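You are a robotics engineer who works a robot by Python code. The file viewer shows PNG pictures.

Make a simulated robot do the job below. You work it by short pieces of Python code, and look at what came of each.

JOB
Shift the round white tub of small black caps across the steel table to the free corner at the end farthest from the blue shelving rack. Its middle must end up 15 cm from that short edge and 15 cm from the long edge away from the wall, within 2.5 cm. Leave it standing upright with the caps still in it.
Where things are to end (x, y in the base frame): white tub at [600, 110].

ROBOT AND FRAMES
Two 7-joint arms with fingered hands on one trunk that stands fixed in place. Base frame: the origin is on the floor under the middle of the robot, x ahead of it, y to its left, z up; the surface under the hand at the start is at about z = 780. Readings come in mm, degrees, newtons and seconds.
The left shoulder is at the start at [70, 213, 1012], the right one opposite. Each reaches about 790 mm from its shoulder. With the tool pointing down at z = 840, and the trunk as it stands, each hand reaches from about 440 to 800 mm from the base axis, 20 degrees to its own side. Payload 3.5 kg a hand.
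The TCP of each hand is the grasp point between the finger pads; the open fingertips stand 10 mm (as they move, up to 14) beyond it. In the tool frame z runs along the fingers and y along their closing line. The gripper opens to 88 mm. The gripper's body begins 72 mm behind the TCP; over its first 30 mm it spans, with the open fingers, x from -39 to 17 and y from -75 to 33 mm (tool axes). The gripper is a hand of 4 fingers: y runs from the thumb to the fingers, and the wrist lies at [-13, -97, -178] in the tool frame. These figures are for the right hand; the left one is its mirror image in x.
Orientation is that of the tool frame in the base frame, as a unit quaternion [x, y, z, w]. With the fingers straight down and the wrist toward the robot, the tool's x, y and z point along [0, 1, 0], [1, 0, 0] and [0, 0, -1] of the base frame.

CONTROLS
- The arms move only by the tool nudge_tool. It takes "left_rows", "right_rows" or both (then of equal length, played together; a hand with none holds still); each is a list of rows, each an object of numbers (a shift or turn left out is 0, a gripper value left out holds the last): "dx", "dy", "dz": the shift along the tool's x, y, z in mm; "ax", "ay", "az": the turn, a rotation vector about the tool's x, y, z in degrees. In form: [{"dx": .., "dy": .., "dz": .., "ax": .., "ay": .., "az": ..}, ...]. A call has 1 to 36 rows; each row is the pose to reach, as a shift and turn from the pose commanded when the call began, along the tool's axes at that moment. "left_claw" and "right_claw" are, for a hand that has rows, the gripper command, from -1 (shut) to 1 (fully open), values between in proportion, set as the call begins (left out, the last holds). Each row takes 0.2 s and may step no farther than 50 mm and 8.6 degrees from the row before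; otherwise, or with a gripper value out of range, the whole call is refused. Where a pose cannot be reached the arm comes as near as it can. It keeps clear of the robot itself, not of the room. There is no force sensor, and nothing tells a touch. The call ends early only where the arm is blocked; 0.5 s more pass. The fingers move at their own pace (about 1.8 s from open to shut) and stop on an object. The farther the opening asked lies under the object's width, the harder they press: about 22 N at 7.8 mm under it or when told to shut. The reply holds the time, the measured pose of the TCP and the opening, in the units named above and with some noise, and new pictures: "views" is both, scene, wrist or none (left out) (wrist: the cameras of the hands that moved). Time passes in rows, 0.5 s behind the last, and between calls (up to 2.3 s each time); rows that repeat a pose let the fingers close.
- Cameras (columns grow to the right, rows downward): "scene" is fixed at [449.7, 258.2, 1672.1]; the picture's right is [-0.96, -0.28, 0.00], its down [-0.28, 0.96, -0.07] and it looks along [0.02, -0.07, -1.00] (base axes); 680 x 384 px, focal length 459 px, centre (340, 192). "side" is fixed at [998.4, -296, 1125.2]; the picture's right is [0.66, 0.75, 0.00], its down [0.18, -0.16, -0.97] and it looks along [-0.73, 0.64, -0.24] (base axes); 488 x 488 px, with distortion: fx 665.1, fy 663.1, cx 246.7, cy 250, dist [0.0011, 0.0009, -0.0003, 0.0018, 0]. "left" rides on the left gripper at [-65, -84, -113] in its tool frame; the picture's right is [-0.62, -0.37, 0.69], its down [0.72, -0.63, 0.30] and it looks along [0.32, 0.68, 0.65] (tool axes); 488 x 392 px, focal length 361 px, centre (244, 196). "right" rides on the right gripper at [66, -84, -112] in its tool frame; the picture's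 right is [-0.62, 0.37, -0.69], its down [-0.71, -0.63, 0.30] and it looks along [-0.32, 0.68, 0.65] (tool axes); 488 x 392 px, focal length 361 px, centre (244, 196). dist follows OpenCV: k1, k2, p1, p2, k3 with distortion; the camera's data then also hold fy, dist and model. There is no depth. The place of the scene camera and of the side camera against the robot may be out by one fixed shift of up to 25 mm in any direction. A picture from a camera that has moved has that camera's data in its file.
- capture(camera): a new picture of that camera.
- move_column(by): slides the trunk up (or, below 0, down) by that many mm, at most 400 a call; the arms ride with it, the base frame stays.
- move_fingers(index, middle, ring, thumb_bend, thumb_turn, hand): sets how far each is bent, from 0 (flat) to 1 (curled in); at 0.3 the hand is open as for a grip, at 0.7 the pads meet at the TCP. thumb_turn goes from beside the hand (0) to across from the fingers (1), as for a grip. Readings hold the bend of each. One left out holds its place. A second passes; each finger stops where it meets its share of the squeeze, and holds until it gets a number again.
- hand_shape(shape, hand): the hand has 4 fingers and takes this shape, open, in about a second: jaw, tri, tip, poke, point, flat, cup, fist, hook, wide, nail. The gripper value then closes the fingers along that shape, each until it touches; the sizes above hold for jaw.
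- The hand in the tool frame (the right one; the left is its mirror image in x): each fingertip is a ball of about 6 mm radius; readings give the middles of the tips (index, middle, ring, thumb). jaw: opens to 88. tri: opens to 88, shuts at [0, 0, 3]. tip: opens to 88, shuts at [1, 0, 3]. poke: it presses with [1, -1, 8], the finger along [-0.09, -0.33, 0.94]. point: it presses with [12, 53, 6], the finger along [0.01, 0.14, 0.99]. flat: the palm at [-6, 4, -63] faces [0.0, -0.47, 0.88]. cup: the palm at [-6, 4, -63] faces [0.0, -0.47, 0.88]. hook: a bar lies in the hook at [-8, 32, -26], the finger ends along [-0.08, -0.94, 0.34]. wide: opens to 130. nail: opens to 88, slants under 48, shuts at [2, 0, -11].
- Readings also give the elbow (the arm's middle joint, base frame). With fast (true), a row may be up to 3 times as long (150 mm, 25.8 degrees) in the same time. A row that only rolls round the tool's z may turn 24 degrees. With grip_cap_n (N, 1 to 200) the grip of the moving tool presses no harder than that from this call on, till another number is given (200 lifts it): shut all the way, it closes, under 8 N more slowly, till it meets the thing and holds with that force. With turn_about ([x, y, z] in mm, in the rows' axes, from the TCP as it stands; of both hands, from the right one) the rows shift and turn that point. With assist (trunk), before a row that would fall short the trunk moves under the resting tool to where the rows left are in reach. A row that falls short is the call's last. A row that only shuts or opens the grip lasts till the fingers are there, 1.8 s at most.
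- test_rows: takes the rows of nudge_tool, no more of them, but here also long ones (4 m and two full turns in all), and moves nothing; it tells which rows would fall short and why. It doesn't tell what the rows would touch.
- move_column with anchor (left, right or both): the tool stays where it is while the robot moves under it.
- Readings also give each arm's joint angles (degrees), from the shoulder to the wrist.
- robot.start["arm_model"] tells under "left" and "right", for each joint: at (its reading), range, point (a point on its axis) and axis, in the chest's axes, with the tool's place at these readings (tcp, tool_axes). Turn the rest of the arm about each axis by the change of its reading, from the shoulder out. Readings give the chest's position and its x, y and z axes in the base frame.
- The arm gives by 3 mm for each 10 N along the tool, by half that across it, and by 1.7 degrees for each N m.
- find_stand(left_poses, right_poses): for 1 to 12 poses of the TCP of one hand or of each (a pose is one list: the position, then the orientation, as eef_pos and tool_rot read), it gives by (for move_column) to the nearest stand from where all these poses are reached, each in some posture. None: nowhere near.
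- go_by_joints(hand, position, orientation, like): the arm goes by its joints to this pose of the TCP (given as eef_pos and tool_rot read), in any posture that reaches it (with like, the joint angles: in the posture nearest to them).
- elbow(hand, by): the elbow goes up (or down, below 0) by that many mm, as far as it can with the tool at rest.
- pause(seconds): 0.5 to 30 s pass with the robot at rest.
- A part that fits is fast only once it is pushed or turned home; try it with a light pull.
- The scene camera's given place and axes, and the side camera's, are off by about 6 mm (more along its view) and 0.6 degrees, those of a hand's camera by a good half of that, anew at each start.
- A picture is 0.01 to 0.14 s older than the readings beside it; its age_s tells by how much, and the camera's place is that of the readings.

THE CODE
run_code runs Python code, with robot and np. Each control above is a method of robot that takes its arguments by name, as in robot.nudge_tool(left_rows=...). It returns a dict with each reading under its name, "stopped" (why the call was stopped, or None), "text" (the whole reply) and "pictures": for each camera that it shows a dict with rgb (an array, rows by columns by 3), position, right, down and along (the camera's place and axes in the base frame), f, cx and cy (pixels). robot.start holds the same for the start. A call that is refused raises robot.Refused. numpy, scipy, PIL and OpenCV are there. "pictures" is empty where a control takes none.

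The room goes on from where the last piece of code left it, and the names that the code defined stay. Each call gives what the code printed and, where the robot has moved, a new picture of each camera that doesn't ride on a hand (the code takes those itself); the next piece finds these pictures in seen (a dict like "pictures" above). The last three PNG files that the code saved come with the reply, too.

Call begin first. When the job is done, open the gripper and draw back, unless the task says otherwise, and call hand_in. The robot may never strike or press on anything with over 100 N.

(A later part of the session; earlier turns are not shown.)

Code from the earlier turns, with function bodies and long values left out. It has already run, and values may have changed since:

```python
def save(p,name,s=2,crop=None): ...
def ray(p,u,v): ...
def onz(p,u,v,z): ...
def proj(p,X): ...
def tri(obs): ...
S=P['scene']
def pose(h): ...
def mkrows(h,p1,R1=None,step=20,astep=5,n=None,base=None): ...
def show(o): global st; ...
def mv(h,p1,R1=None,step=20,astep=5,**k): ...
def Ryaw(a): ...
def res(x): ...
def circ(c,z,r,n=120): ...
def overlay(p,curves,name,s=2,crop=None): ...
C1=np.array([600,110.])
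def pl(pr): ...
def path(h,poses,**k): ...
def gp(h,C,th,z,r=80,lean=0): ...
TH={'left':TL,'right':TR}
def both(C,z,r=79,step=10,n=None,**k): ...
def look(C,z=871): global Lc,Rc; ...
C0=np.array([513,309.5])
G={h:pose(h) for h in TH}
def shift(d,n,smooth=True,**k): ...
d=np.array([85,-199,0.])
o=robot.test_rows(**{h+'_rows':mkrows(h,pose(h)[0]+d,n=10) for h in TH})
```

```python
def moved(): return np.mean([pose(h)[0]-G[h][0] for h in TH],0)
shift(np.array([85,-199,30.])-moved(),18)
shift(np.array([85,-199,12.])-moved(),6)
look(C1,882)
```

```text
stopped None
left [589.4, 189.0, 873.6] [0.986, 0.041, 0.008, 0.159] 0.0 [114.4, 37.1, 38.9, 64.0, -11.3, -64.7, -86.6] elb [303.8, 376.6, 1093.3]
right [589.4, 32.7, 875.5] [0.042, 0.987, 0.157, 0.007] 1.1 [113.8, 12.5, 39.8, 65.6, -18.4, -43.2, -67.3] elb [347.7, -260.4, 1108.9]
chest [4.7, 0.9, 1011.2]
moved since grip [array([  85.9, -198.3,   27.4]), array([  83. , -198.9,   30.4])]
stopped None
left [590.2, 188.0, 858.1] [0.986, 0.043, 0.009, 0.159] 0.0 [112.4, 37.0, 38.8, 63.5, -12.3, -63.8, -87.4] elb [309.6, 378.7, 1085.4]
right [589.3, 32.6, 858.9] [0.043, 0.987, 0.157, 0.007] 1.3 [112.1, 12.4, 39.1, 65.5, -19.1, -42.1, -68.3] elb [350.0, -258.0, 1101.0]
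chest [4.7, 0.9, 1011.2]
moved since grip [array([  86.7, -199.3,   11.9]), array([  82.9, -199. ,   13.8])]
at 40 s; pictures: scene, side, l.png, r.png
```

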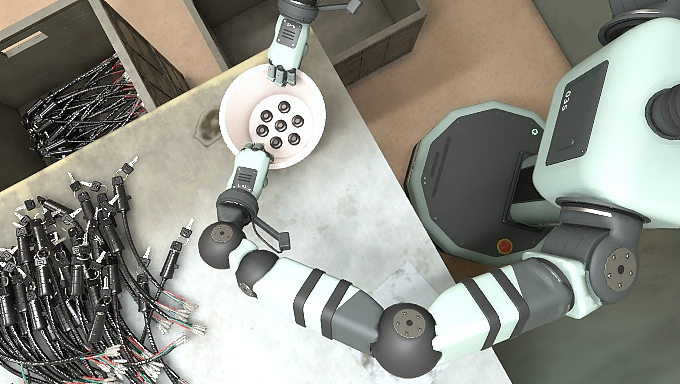

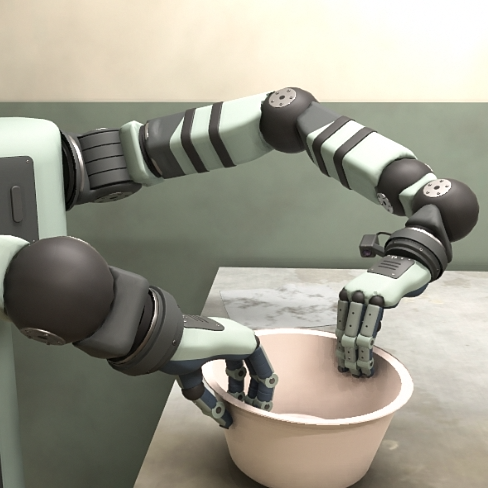

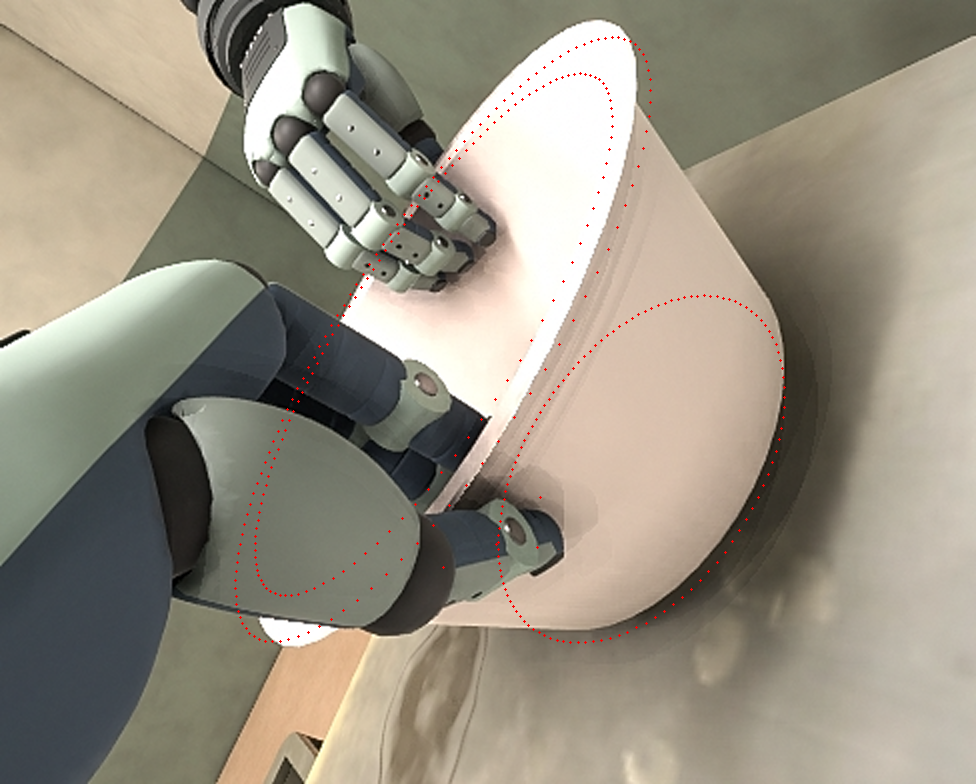

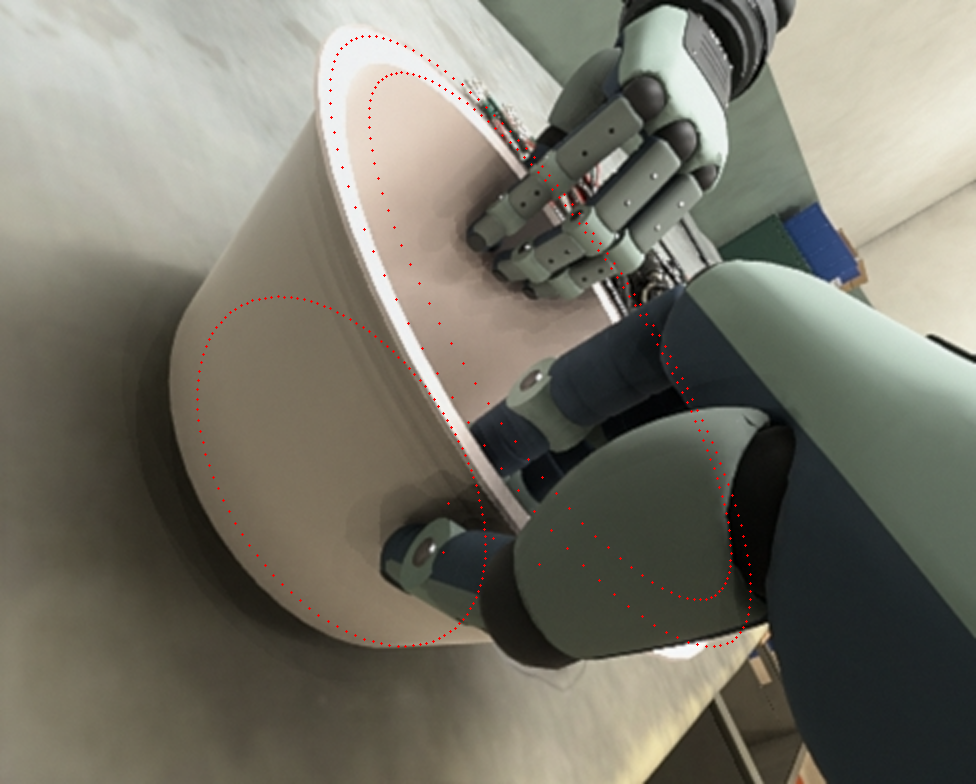

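```python
shift(np.array([89,-199.5,12.])-moved(),3)
shift(np.array([89,-199.5,-0.5])-moved(),10)
look(C1,870)
```

```text
stopped None
left [593.4, 188.4, 858.2] [0.986, 0.043, 0.008, 0.159] 0.0 [111.4, 36.3, 39.5, 61.8, -12.4, -64.5, -87.2] elb [308.1, 372.1, 1078.8]
right [593.7, 30.9, 857.6] [0.043, 0.987, 0.155, 0.005] 2.1 [111.2, 11.9, 39.3, 63.7, -19.1, -43.0, -68.2] elb [351.3, -256.4, 1093.3]
chest [4.9, 1.0, 1011.2]
moved since grip [array([  89.9, -198.9,   12. ]), array([  87.3, -200.7,   12.5])]
stopped None
left [595.1, 188.8, 847.0] [0.986, 0.042, 0.011, 0.16] 0.0 [109.8, 36.1, 39.5, 61.0, -13.1, -64.1, -87.8] elb [311.3, 373.0, 1071.6]
right [594.0, 32.5, 845.8] [0.042, 0.987, 0.156, 0.009] 2.1 [109.8, 11.6, 38.9, 63.1, -19.7, -42.3, -69.0] elb [353.1, -254.3, 1090.5]
chest [5.6, -0.0, 1010.9]
moved since grip [array([  91.6, -198.5,    0.8]), array([  87.6, -199.1,    0.7])]
at 43 s; pictures: scene, side, l.png, r.png
```

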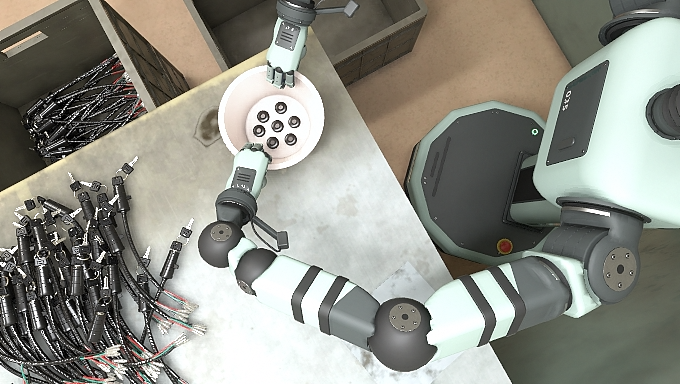

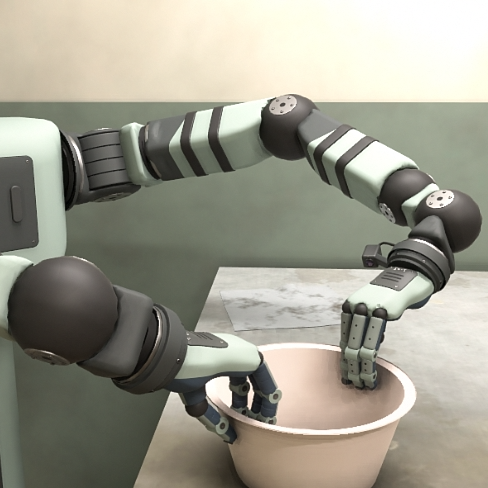

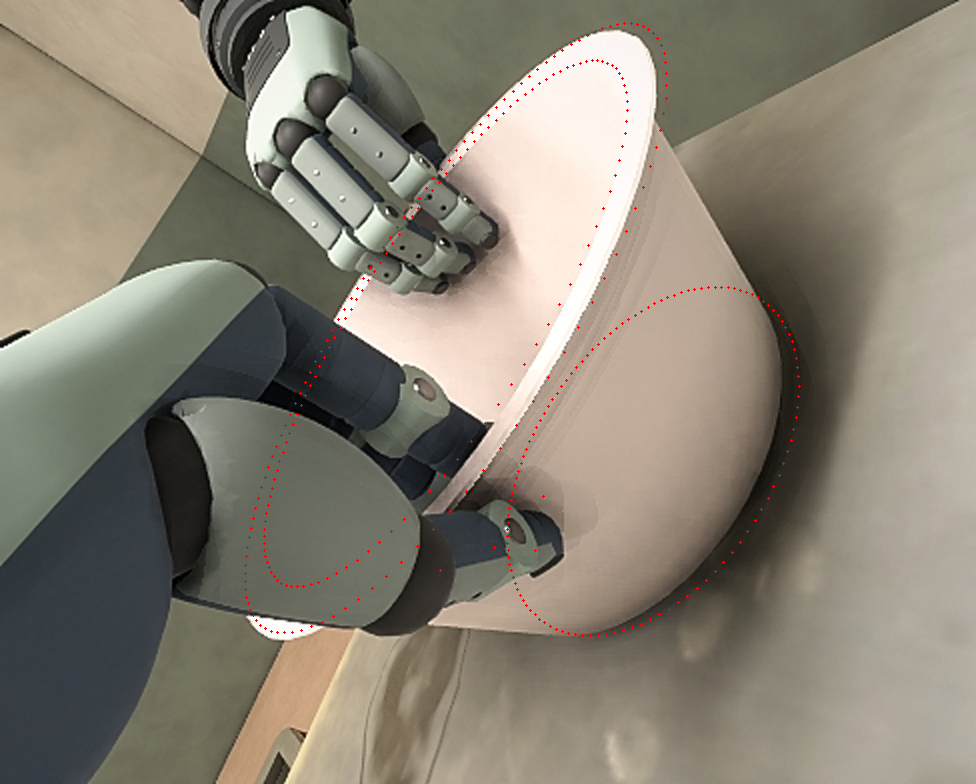

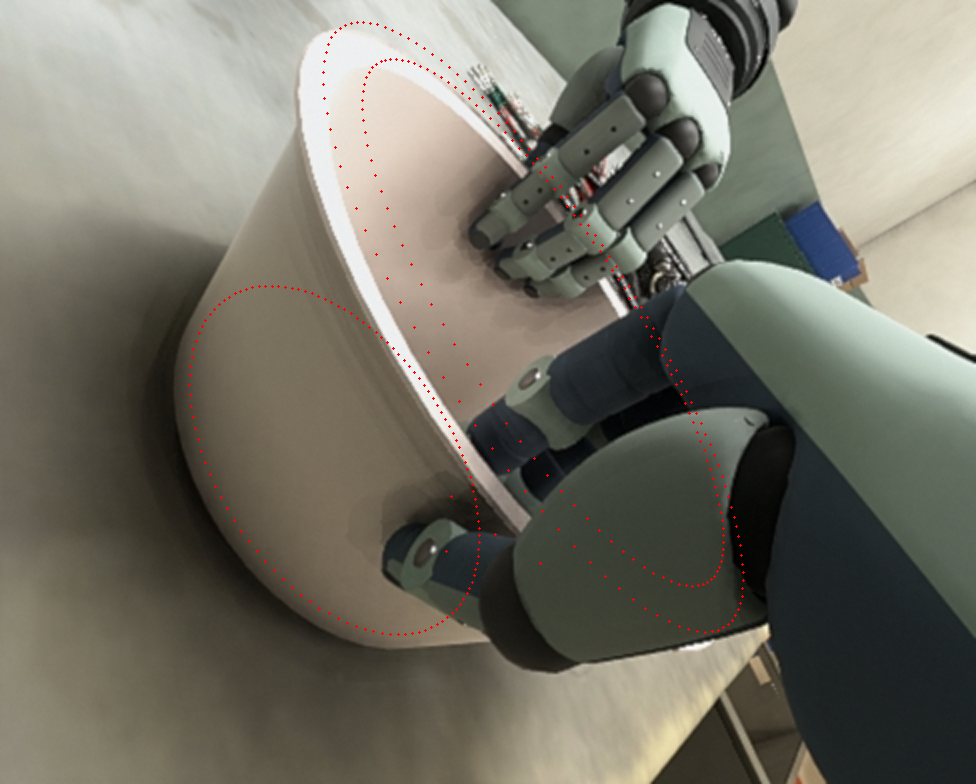

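```python
o=robot.nudge_tool(left_rows=[{'dz':0}]*7,right_rows=[{'dz':0}]*7,left_claw=0.2,right_claw=0.2);show(o)
look(C1,870)
```

```text
stopped None
left [595.4, 189.2, 845.2] [0.986, 0.042, 0.007, 0.159] 53.1 [109.8, 36.2, 39.4, 61.1, -13.0, -64.1, -87.8] elb [311.8, 373.4, 1073.9]
right [594.4, 31.7, 845.0] [0.045, 0.987, 0.156, 0.007] 51.0 [109.8, 11.7, 38.9, 63.3, -19.5, -42.2, -68.8] elb [354.2, -256.9, 1086.7]
chest [3.9, 1.0, 1010.5]
at 46 s; pictures: scene, side, l.png, r.png
```

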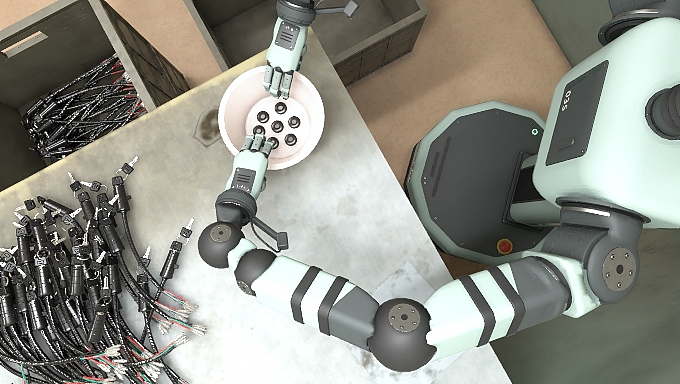

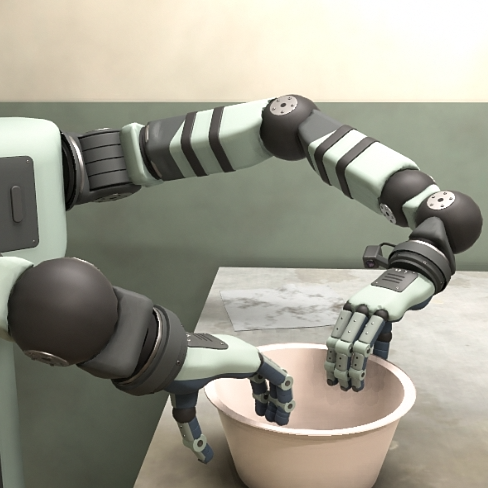

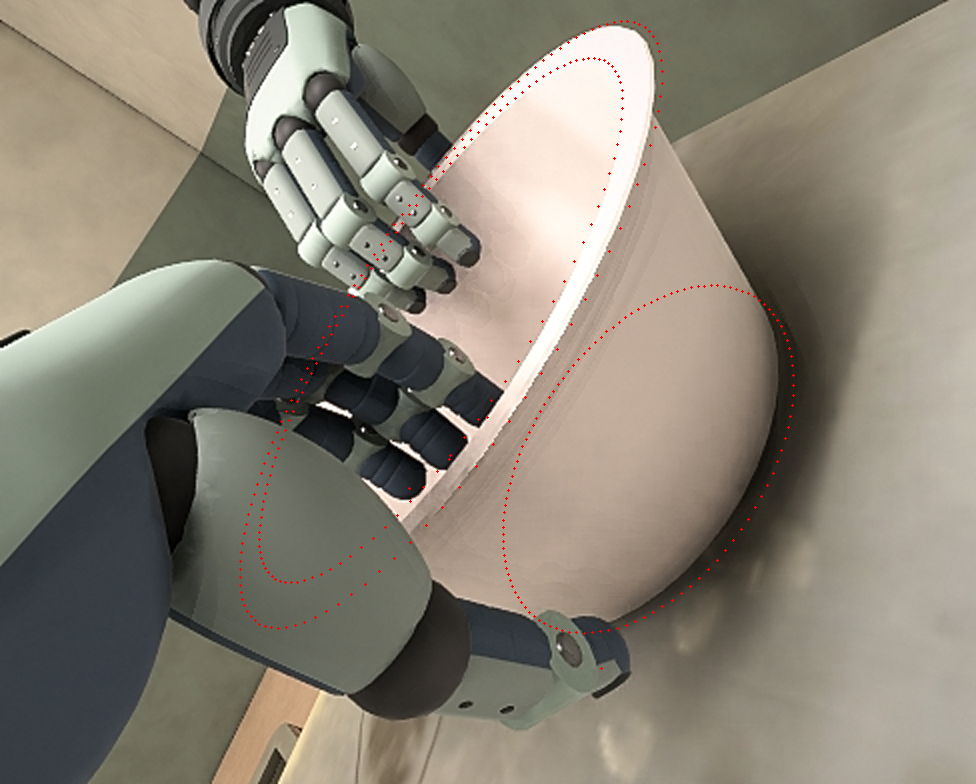

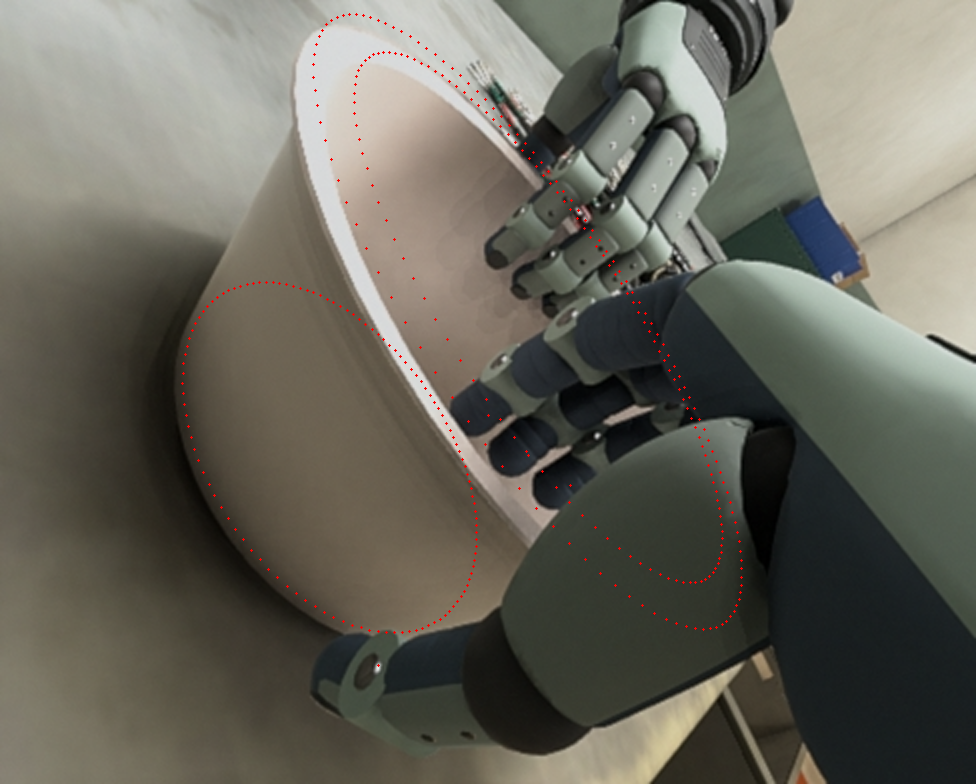

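```python
Cn=np.array([602,110.])
both(Cn,905,r=93,step=8)
both(Cn,975,r=125,step=12)
look(C1,870)
S4=robot.capture(camera='scene')['pictures']['scene']
save(S4,'s.png',4,(170,0,400,200))
```

```text
stopped None
left [594.0, 202.5, 904.8] [0.987, 0.044, 0.008, 0.154] 53.1 [116.7, 37.1, 38.9, 60.4, -11.5, -69.4, -84.2] elb [301.0, 380.0, 1100.6]
right [594.7, 16.1, 906.1] [0.045, 0.987, 0.156, 0.007] 51.0 [116.4, 14.2, 39.8, 64.4, -19.0, -47.0, -65.1] elb [338.7, -264.2, 1120.5]
chest [3.8, 1.0, 1010.5]
targets [array([593.9, 202.6, 905. ]), array([593.9,  17.4, 905. ])]
stopped None
left [587.9, 236.2, 975.1] [0.987, 0.044, 0.008, 0.155] 53.1 [121.5, 37.9, 40.8, 53.1, -10.1, -80.1, -80.5] elb [290.7, 377.5, 1119.9]
right [589.8, -14.4, 973.8] [0.041, 0.987, 0.155, 0.006] 51.0 [122.8, 17.8, 41.2, 63.1, -19.0, -55.4, -61.3] elb [323.5, -284.8, 1146.8]
chest [3.8, 0.9, 1010.5]
targets [array([591.1, 234.5, 975. ]), array([591.1, -14.5, 975. ])]
at 50 s; pictures: scene, side, l.png, r.png, s.png
```

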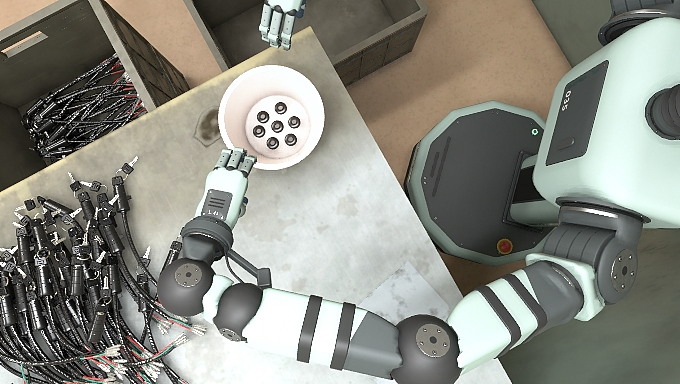

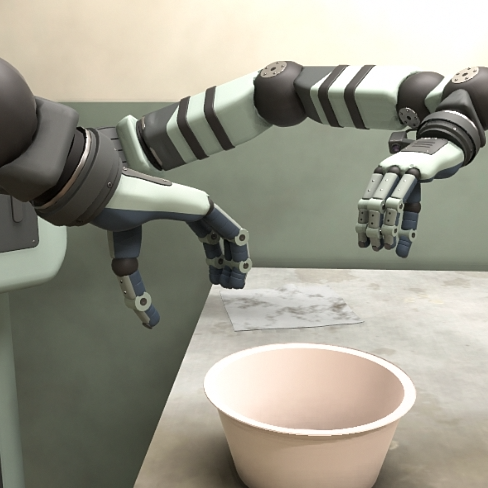

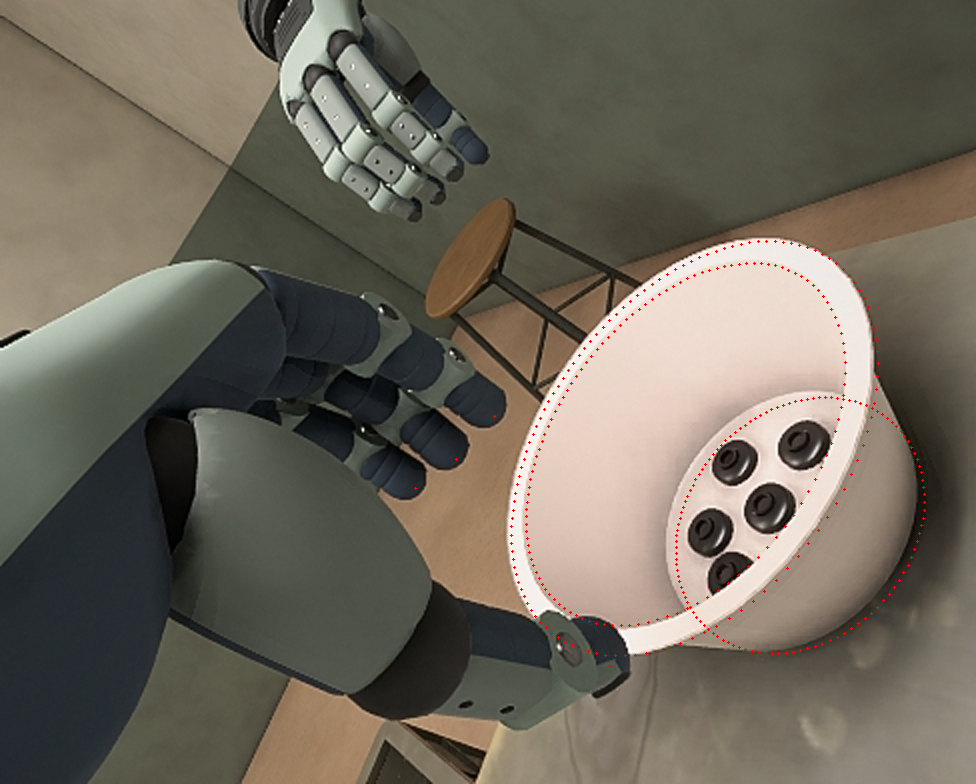

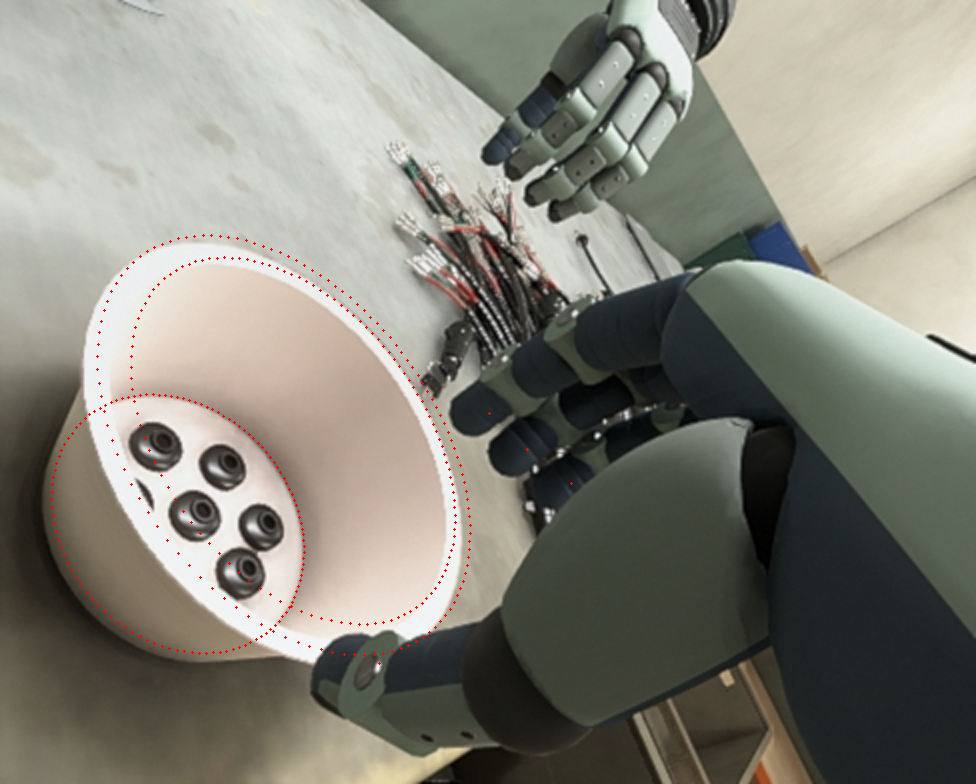

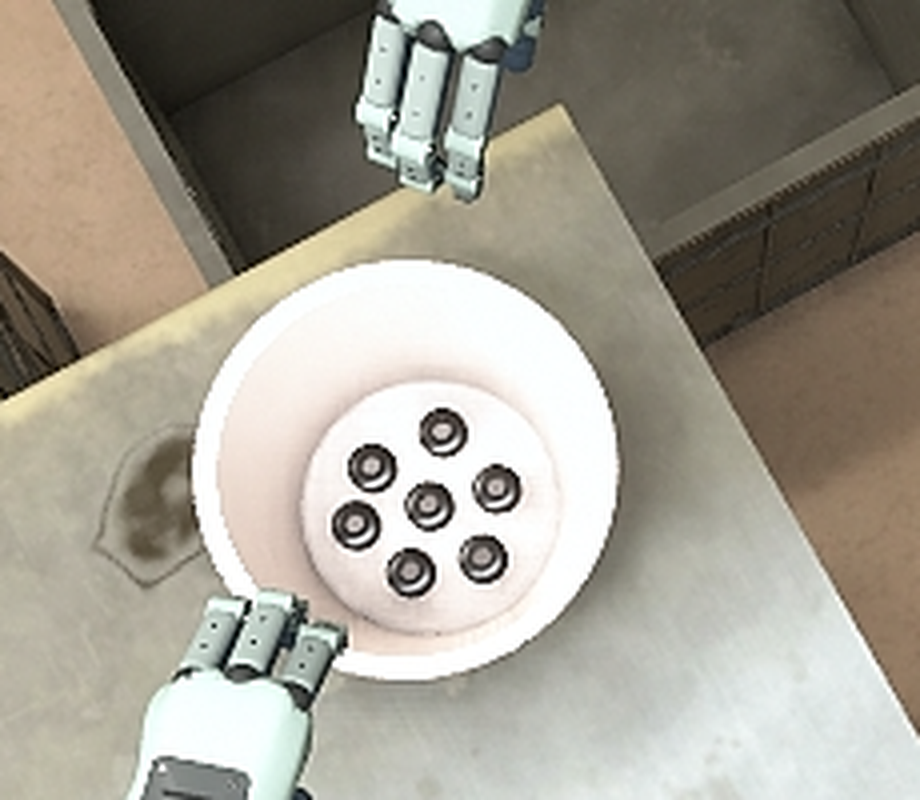

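```python
def sp(x,y,z): return onz(S4,170+x/4-.5,y/4-.5,z)[:2]
for zt in(780,790):
    c=sp(430,507,zt+3);k=sp(562,103,zt);a=sp(0,402,zt);b=sp(919,742,zt)
    dist=lambda p,q:abs((q-p)[0]*(c-p)[1]-(q-p)[1]*(c-p)[0])/np.linalg.norm(q-p)
    print(zt,'long',dist(k,a),'short',dist(k,b),'base frame',c-onz(S,292.3,238,zt+3)[:2]+[513.5,309.5])
T={'left':(np.array([520,320,1020.]),Ryaw(-55)),'right':(np.array([530,-110,1020.]),Ryaw(55))}
rows={h+'_rows':mkrows(h,*T[h],n=14) for h in TH}
o=robot.test_rows(**rows);print(o['text'])
if 'every row is in reach' in o['text']:
    show(robot.nudge_tool(**rows,left_claw=1,right_claw=1))
```

```text
780 long 149.2908668201267 short 154.26371028108036 base frame [604.5 108.8]
790 long 147.62604959714946 short 152.53390401014747 base frame [603.5 111.1]
every row is in reach
left fingertips at the last pose, as now bent (base frame): [[536.0, 290.0, 1016.0], [549.0, 298.0, 1016.0], [560.0, 305.0, 1019.0], [503.0, 346.0, 1016.0]]
right fingertips at the last pose, as now bent (base frame): [[545.0, -81.0, 1017.0], [556.0, -89.0, 1017.0], [568.0, -96.0, 1020.0], [512.0, -137.0, 1018.0]]
stopped None
left [522.1, 318.8, 1018.1] [0.954, 0.3, -0.001, 0.003] 81.7 [159.7, 36.7, 8.0, 81.2, 7.1, -61.7, -73.1] elb [180.6, 386.7, 1227.3]
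right [529.8, -109.8, 1019.7] [0.301, 0.954, 0.001, -0.001] 87.2 [155.2, 20.1, 24.6, 91.4, 2.2, -44.1, -47.7] elb [207.8, -302.3, 1255.2]
chest [2.9, -0.0, 1009.7]
at 54 s; pictures: scene, side
```

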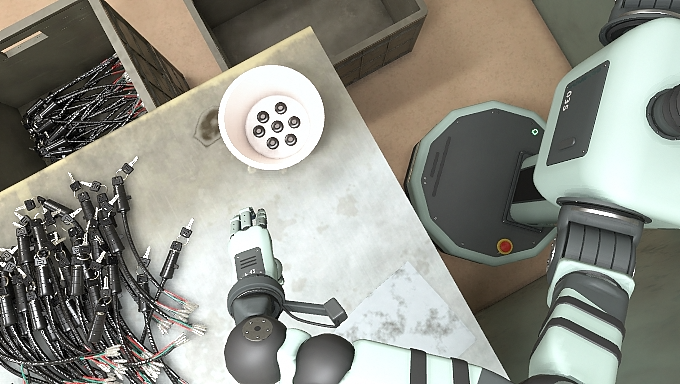

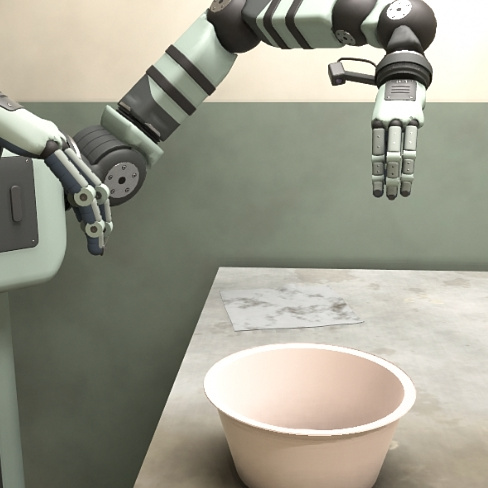

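Request:
hand_in()

```text
Handed in.
```

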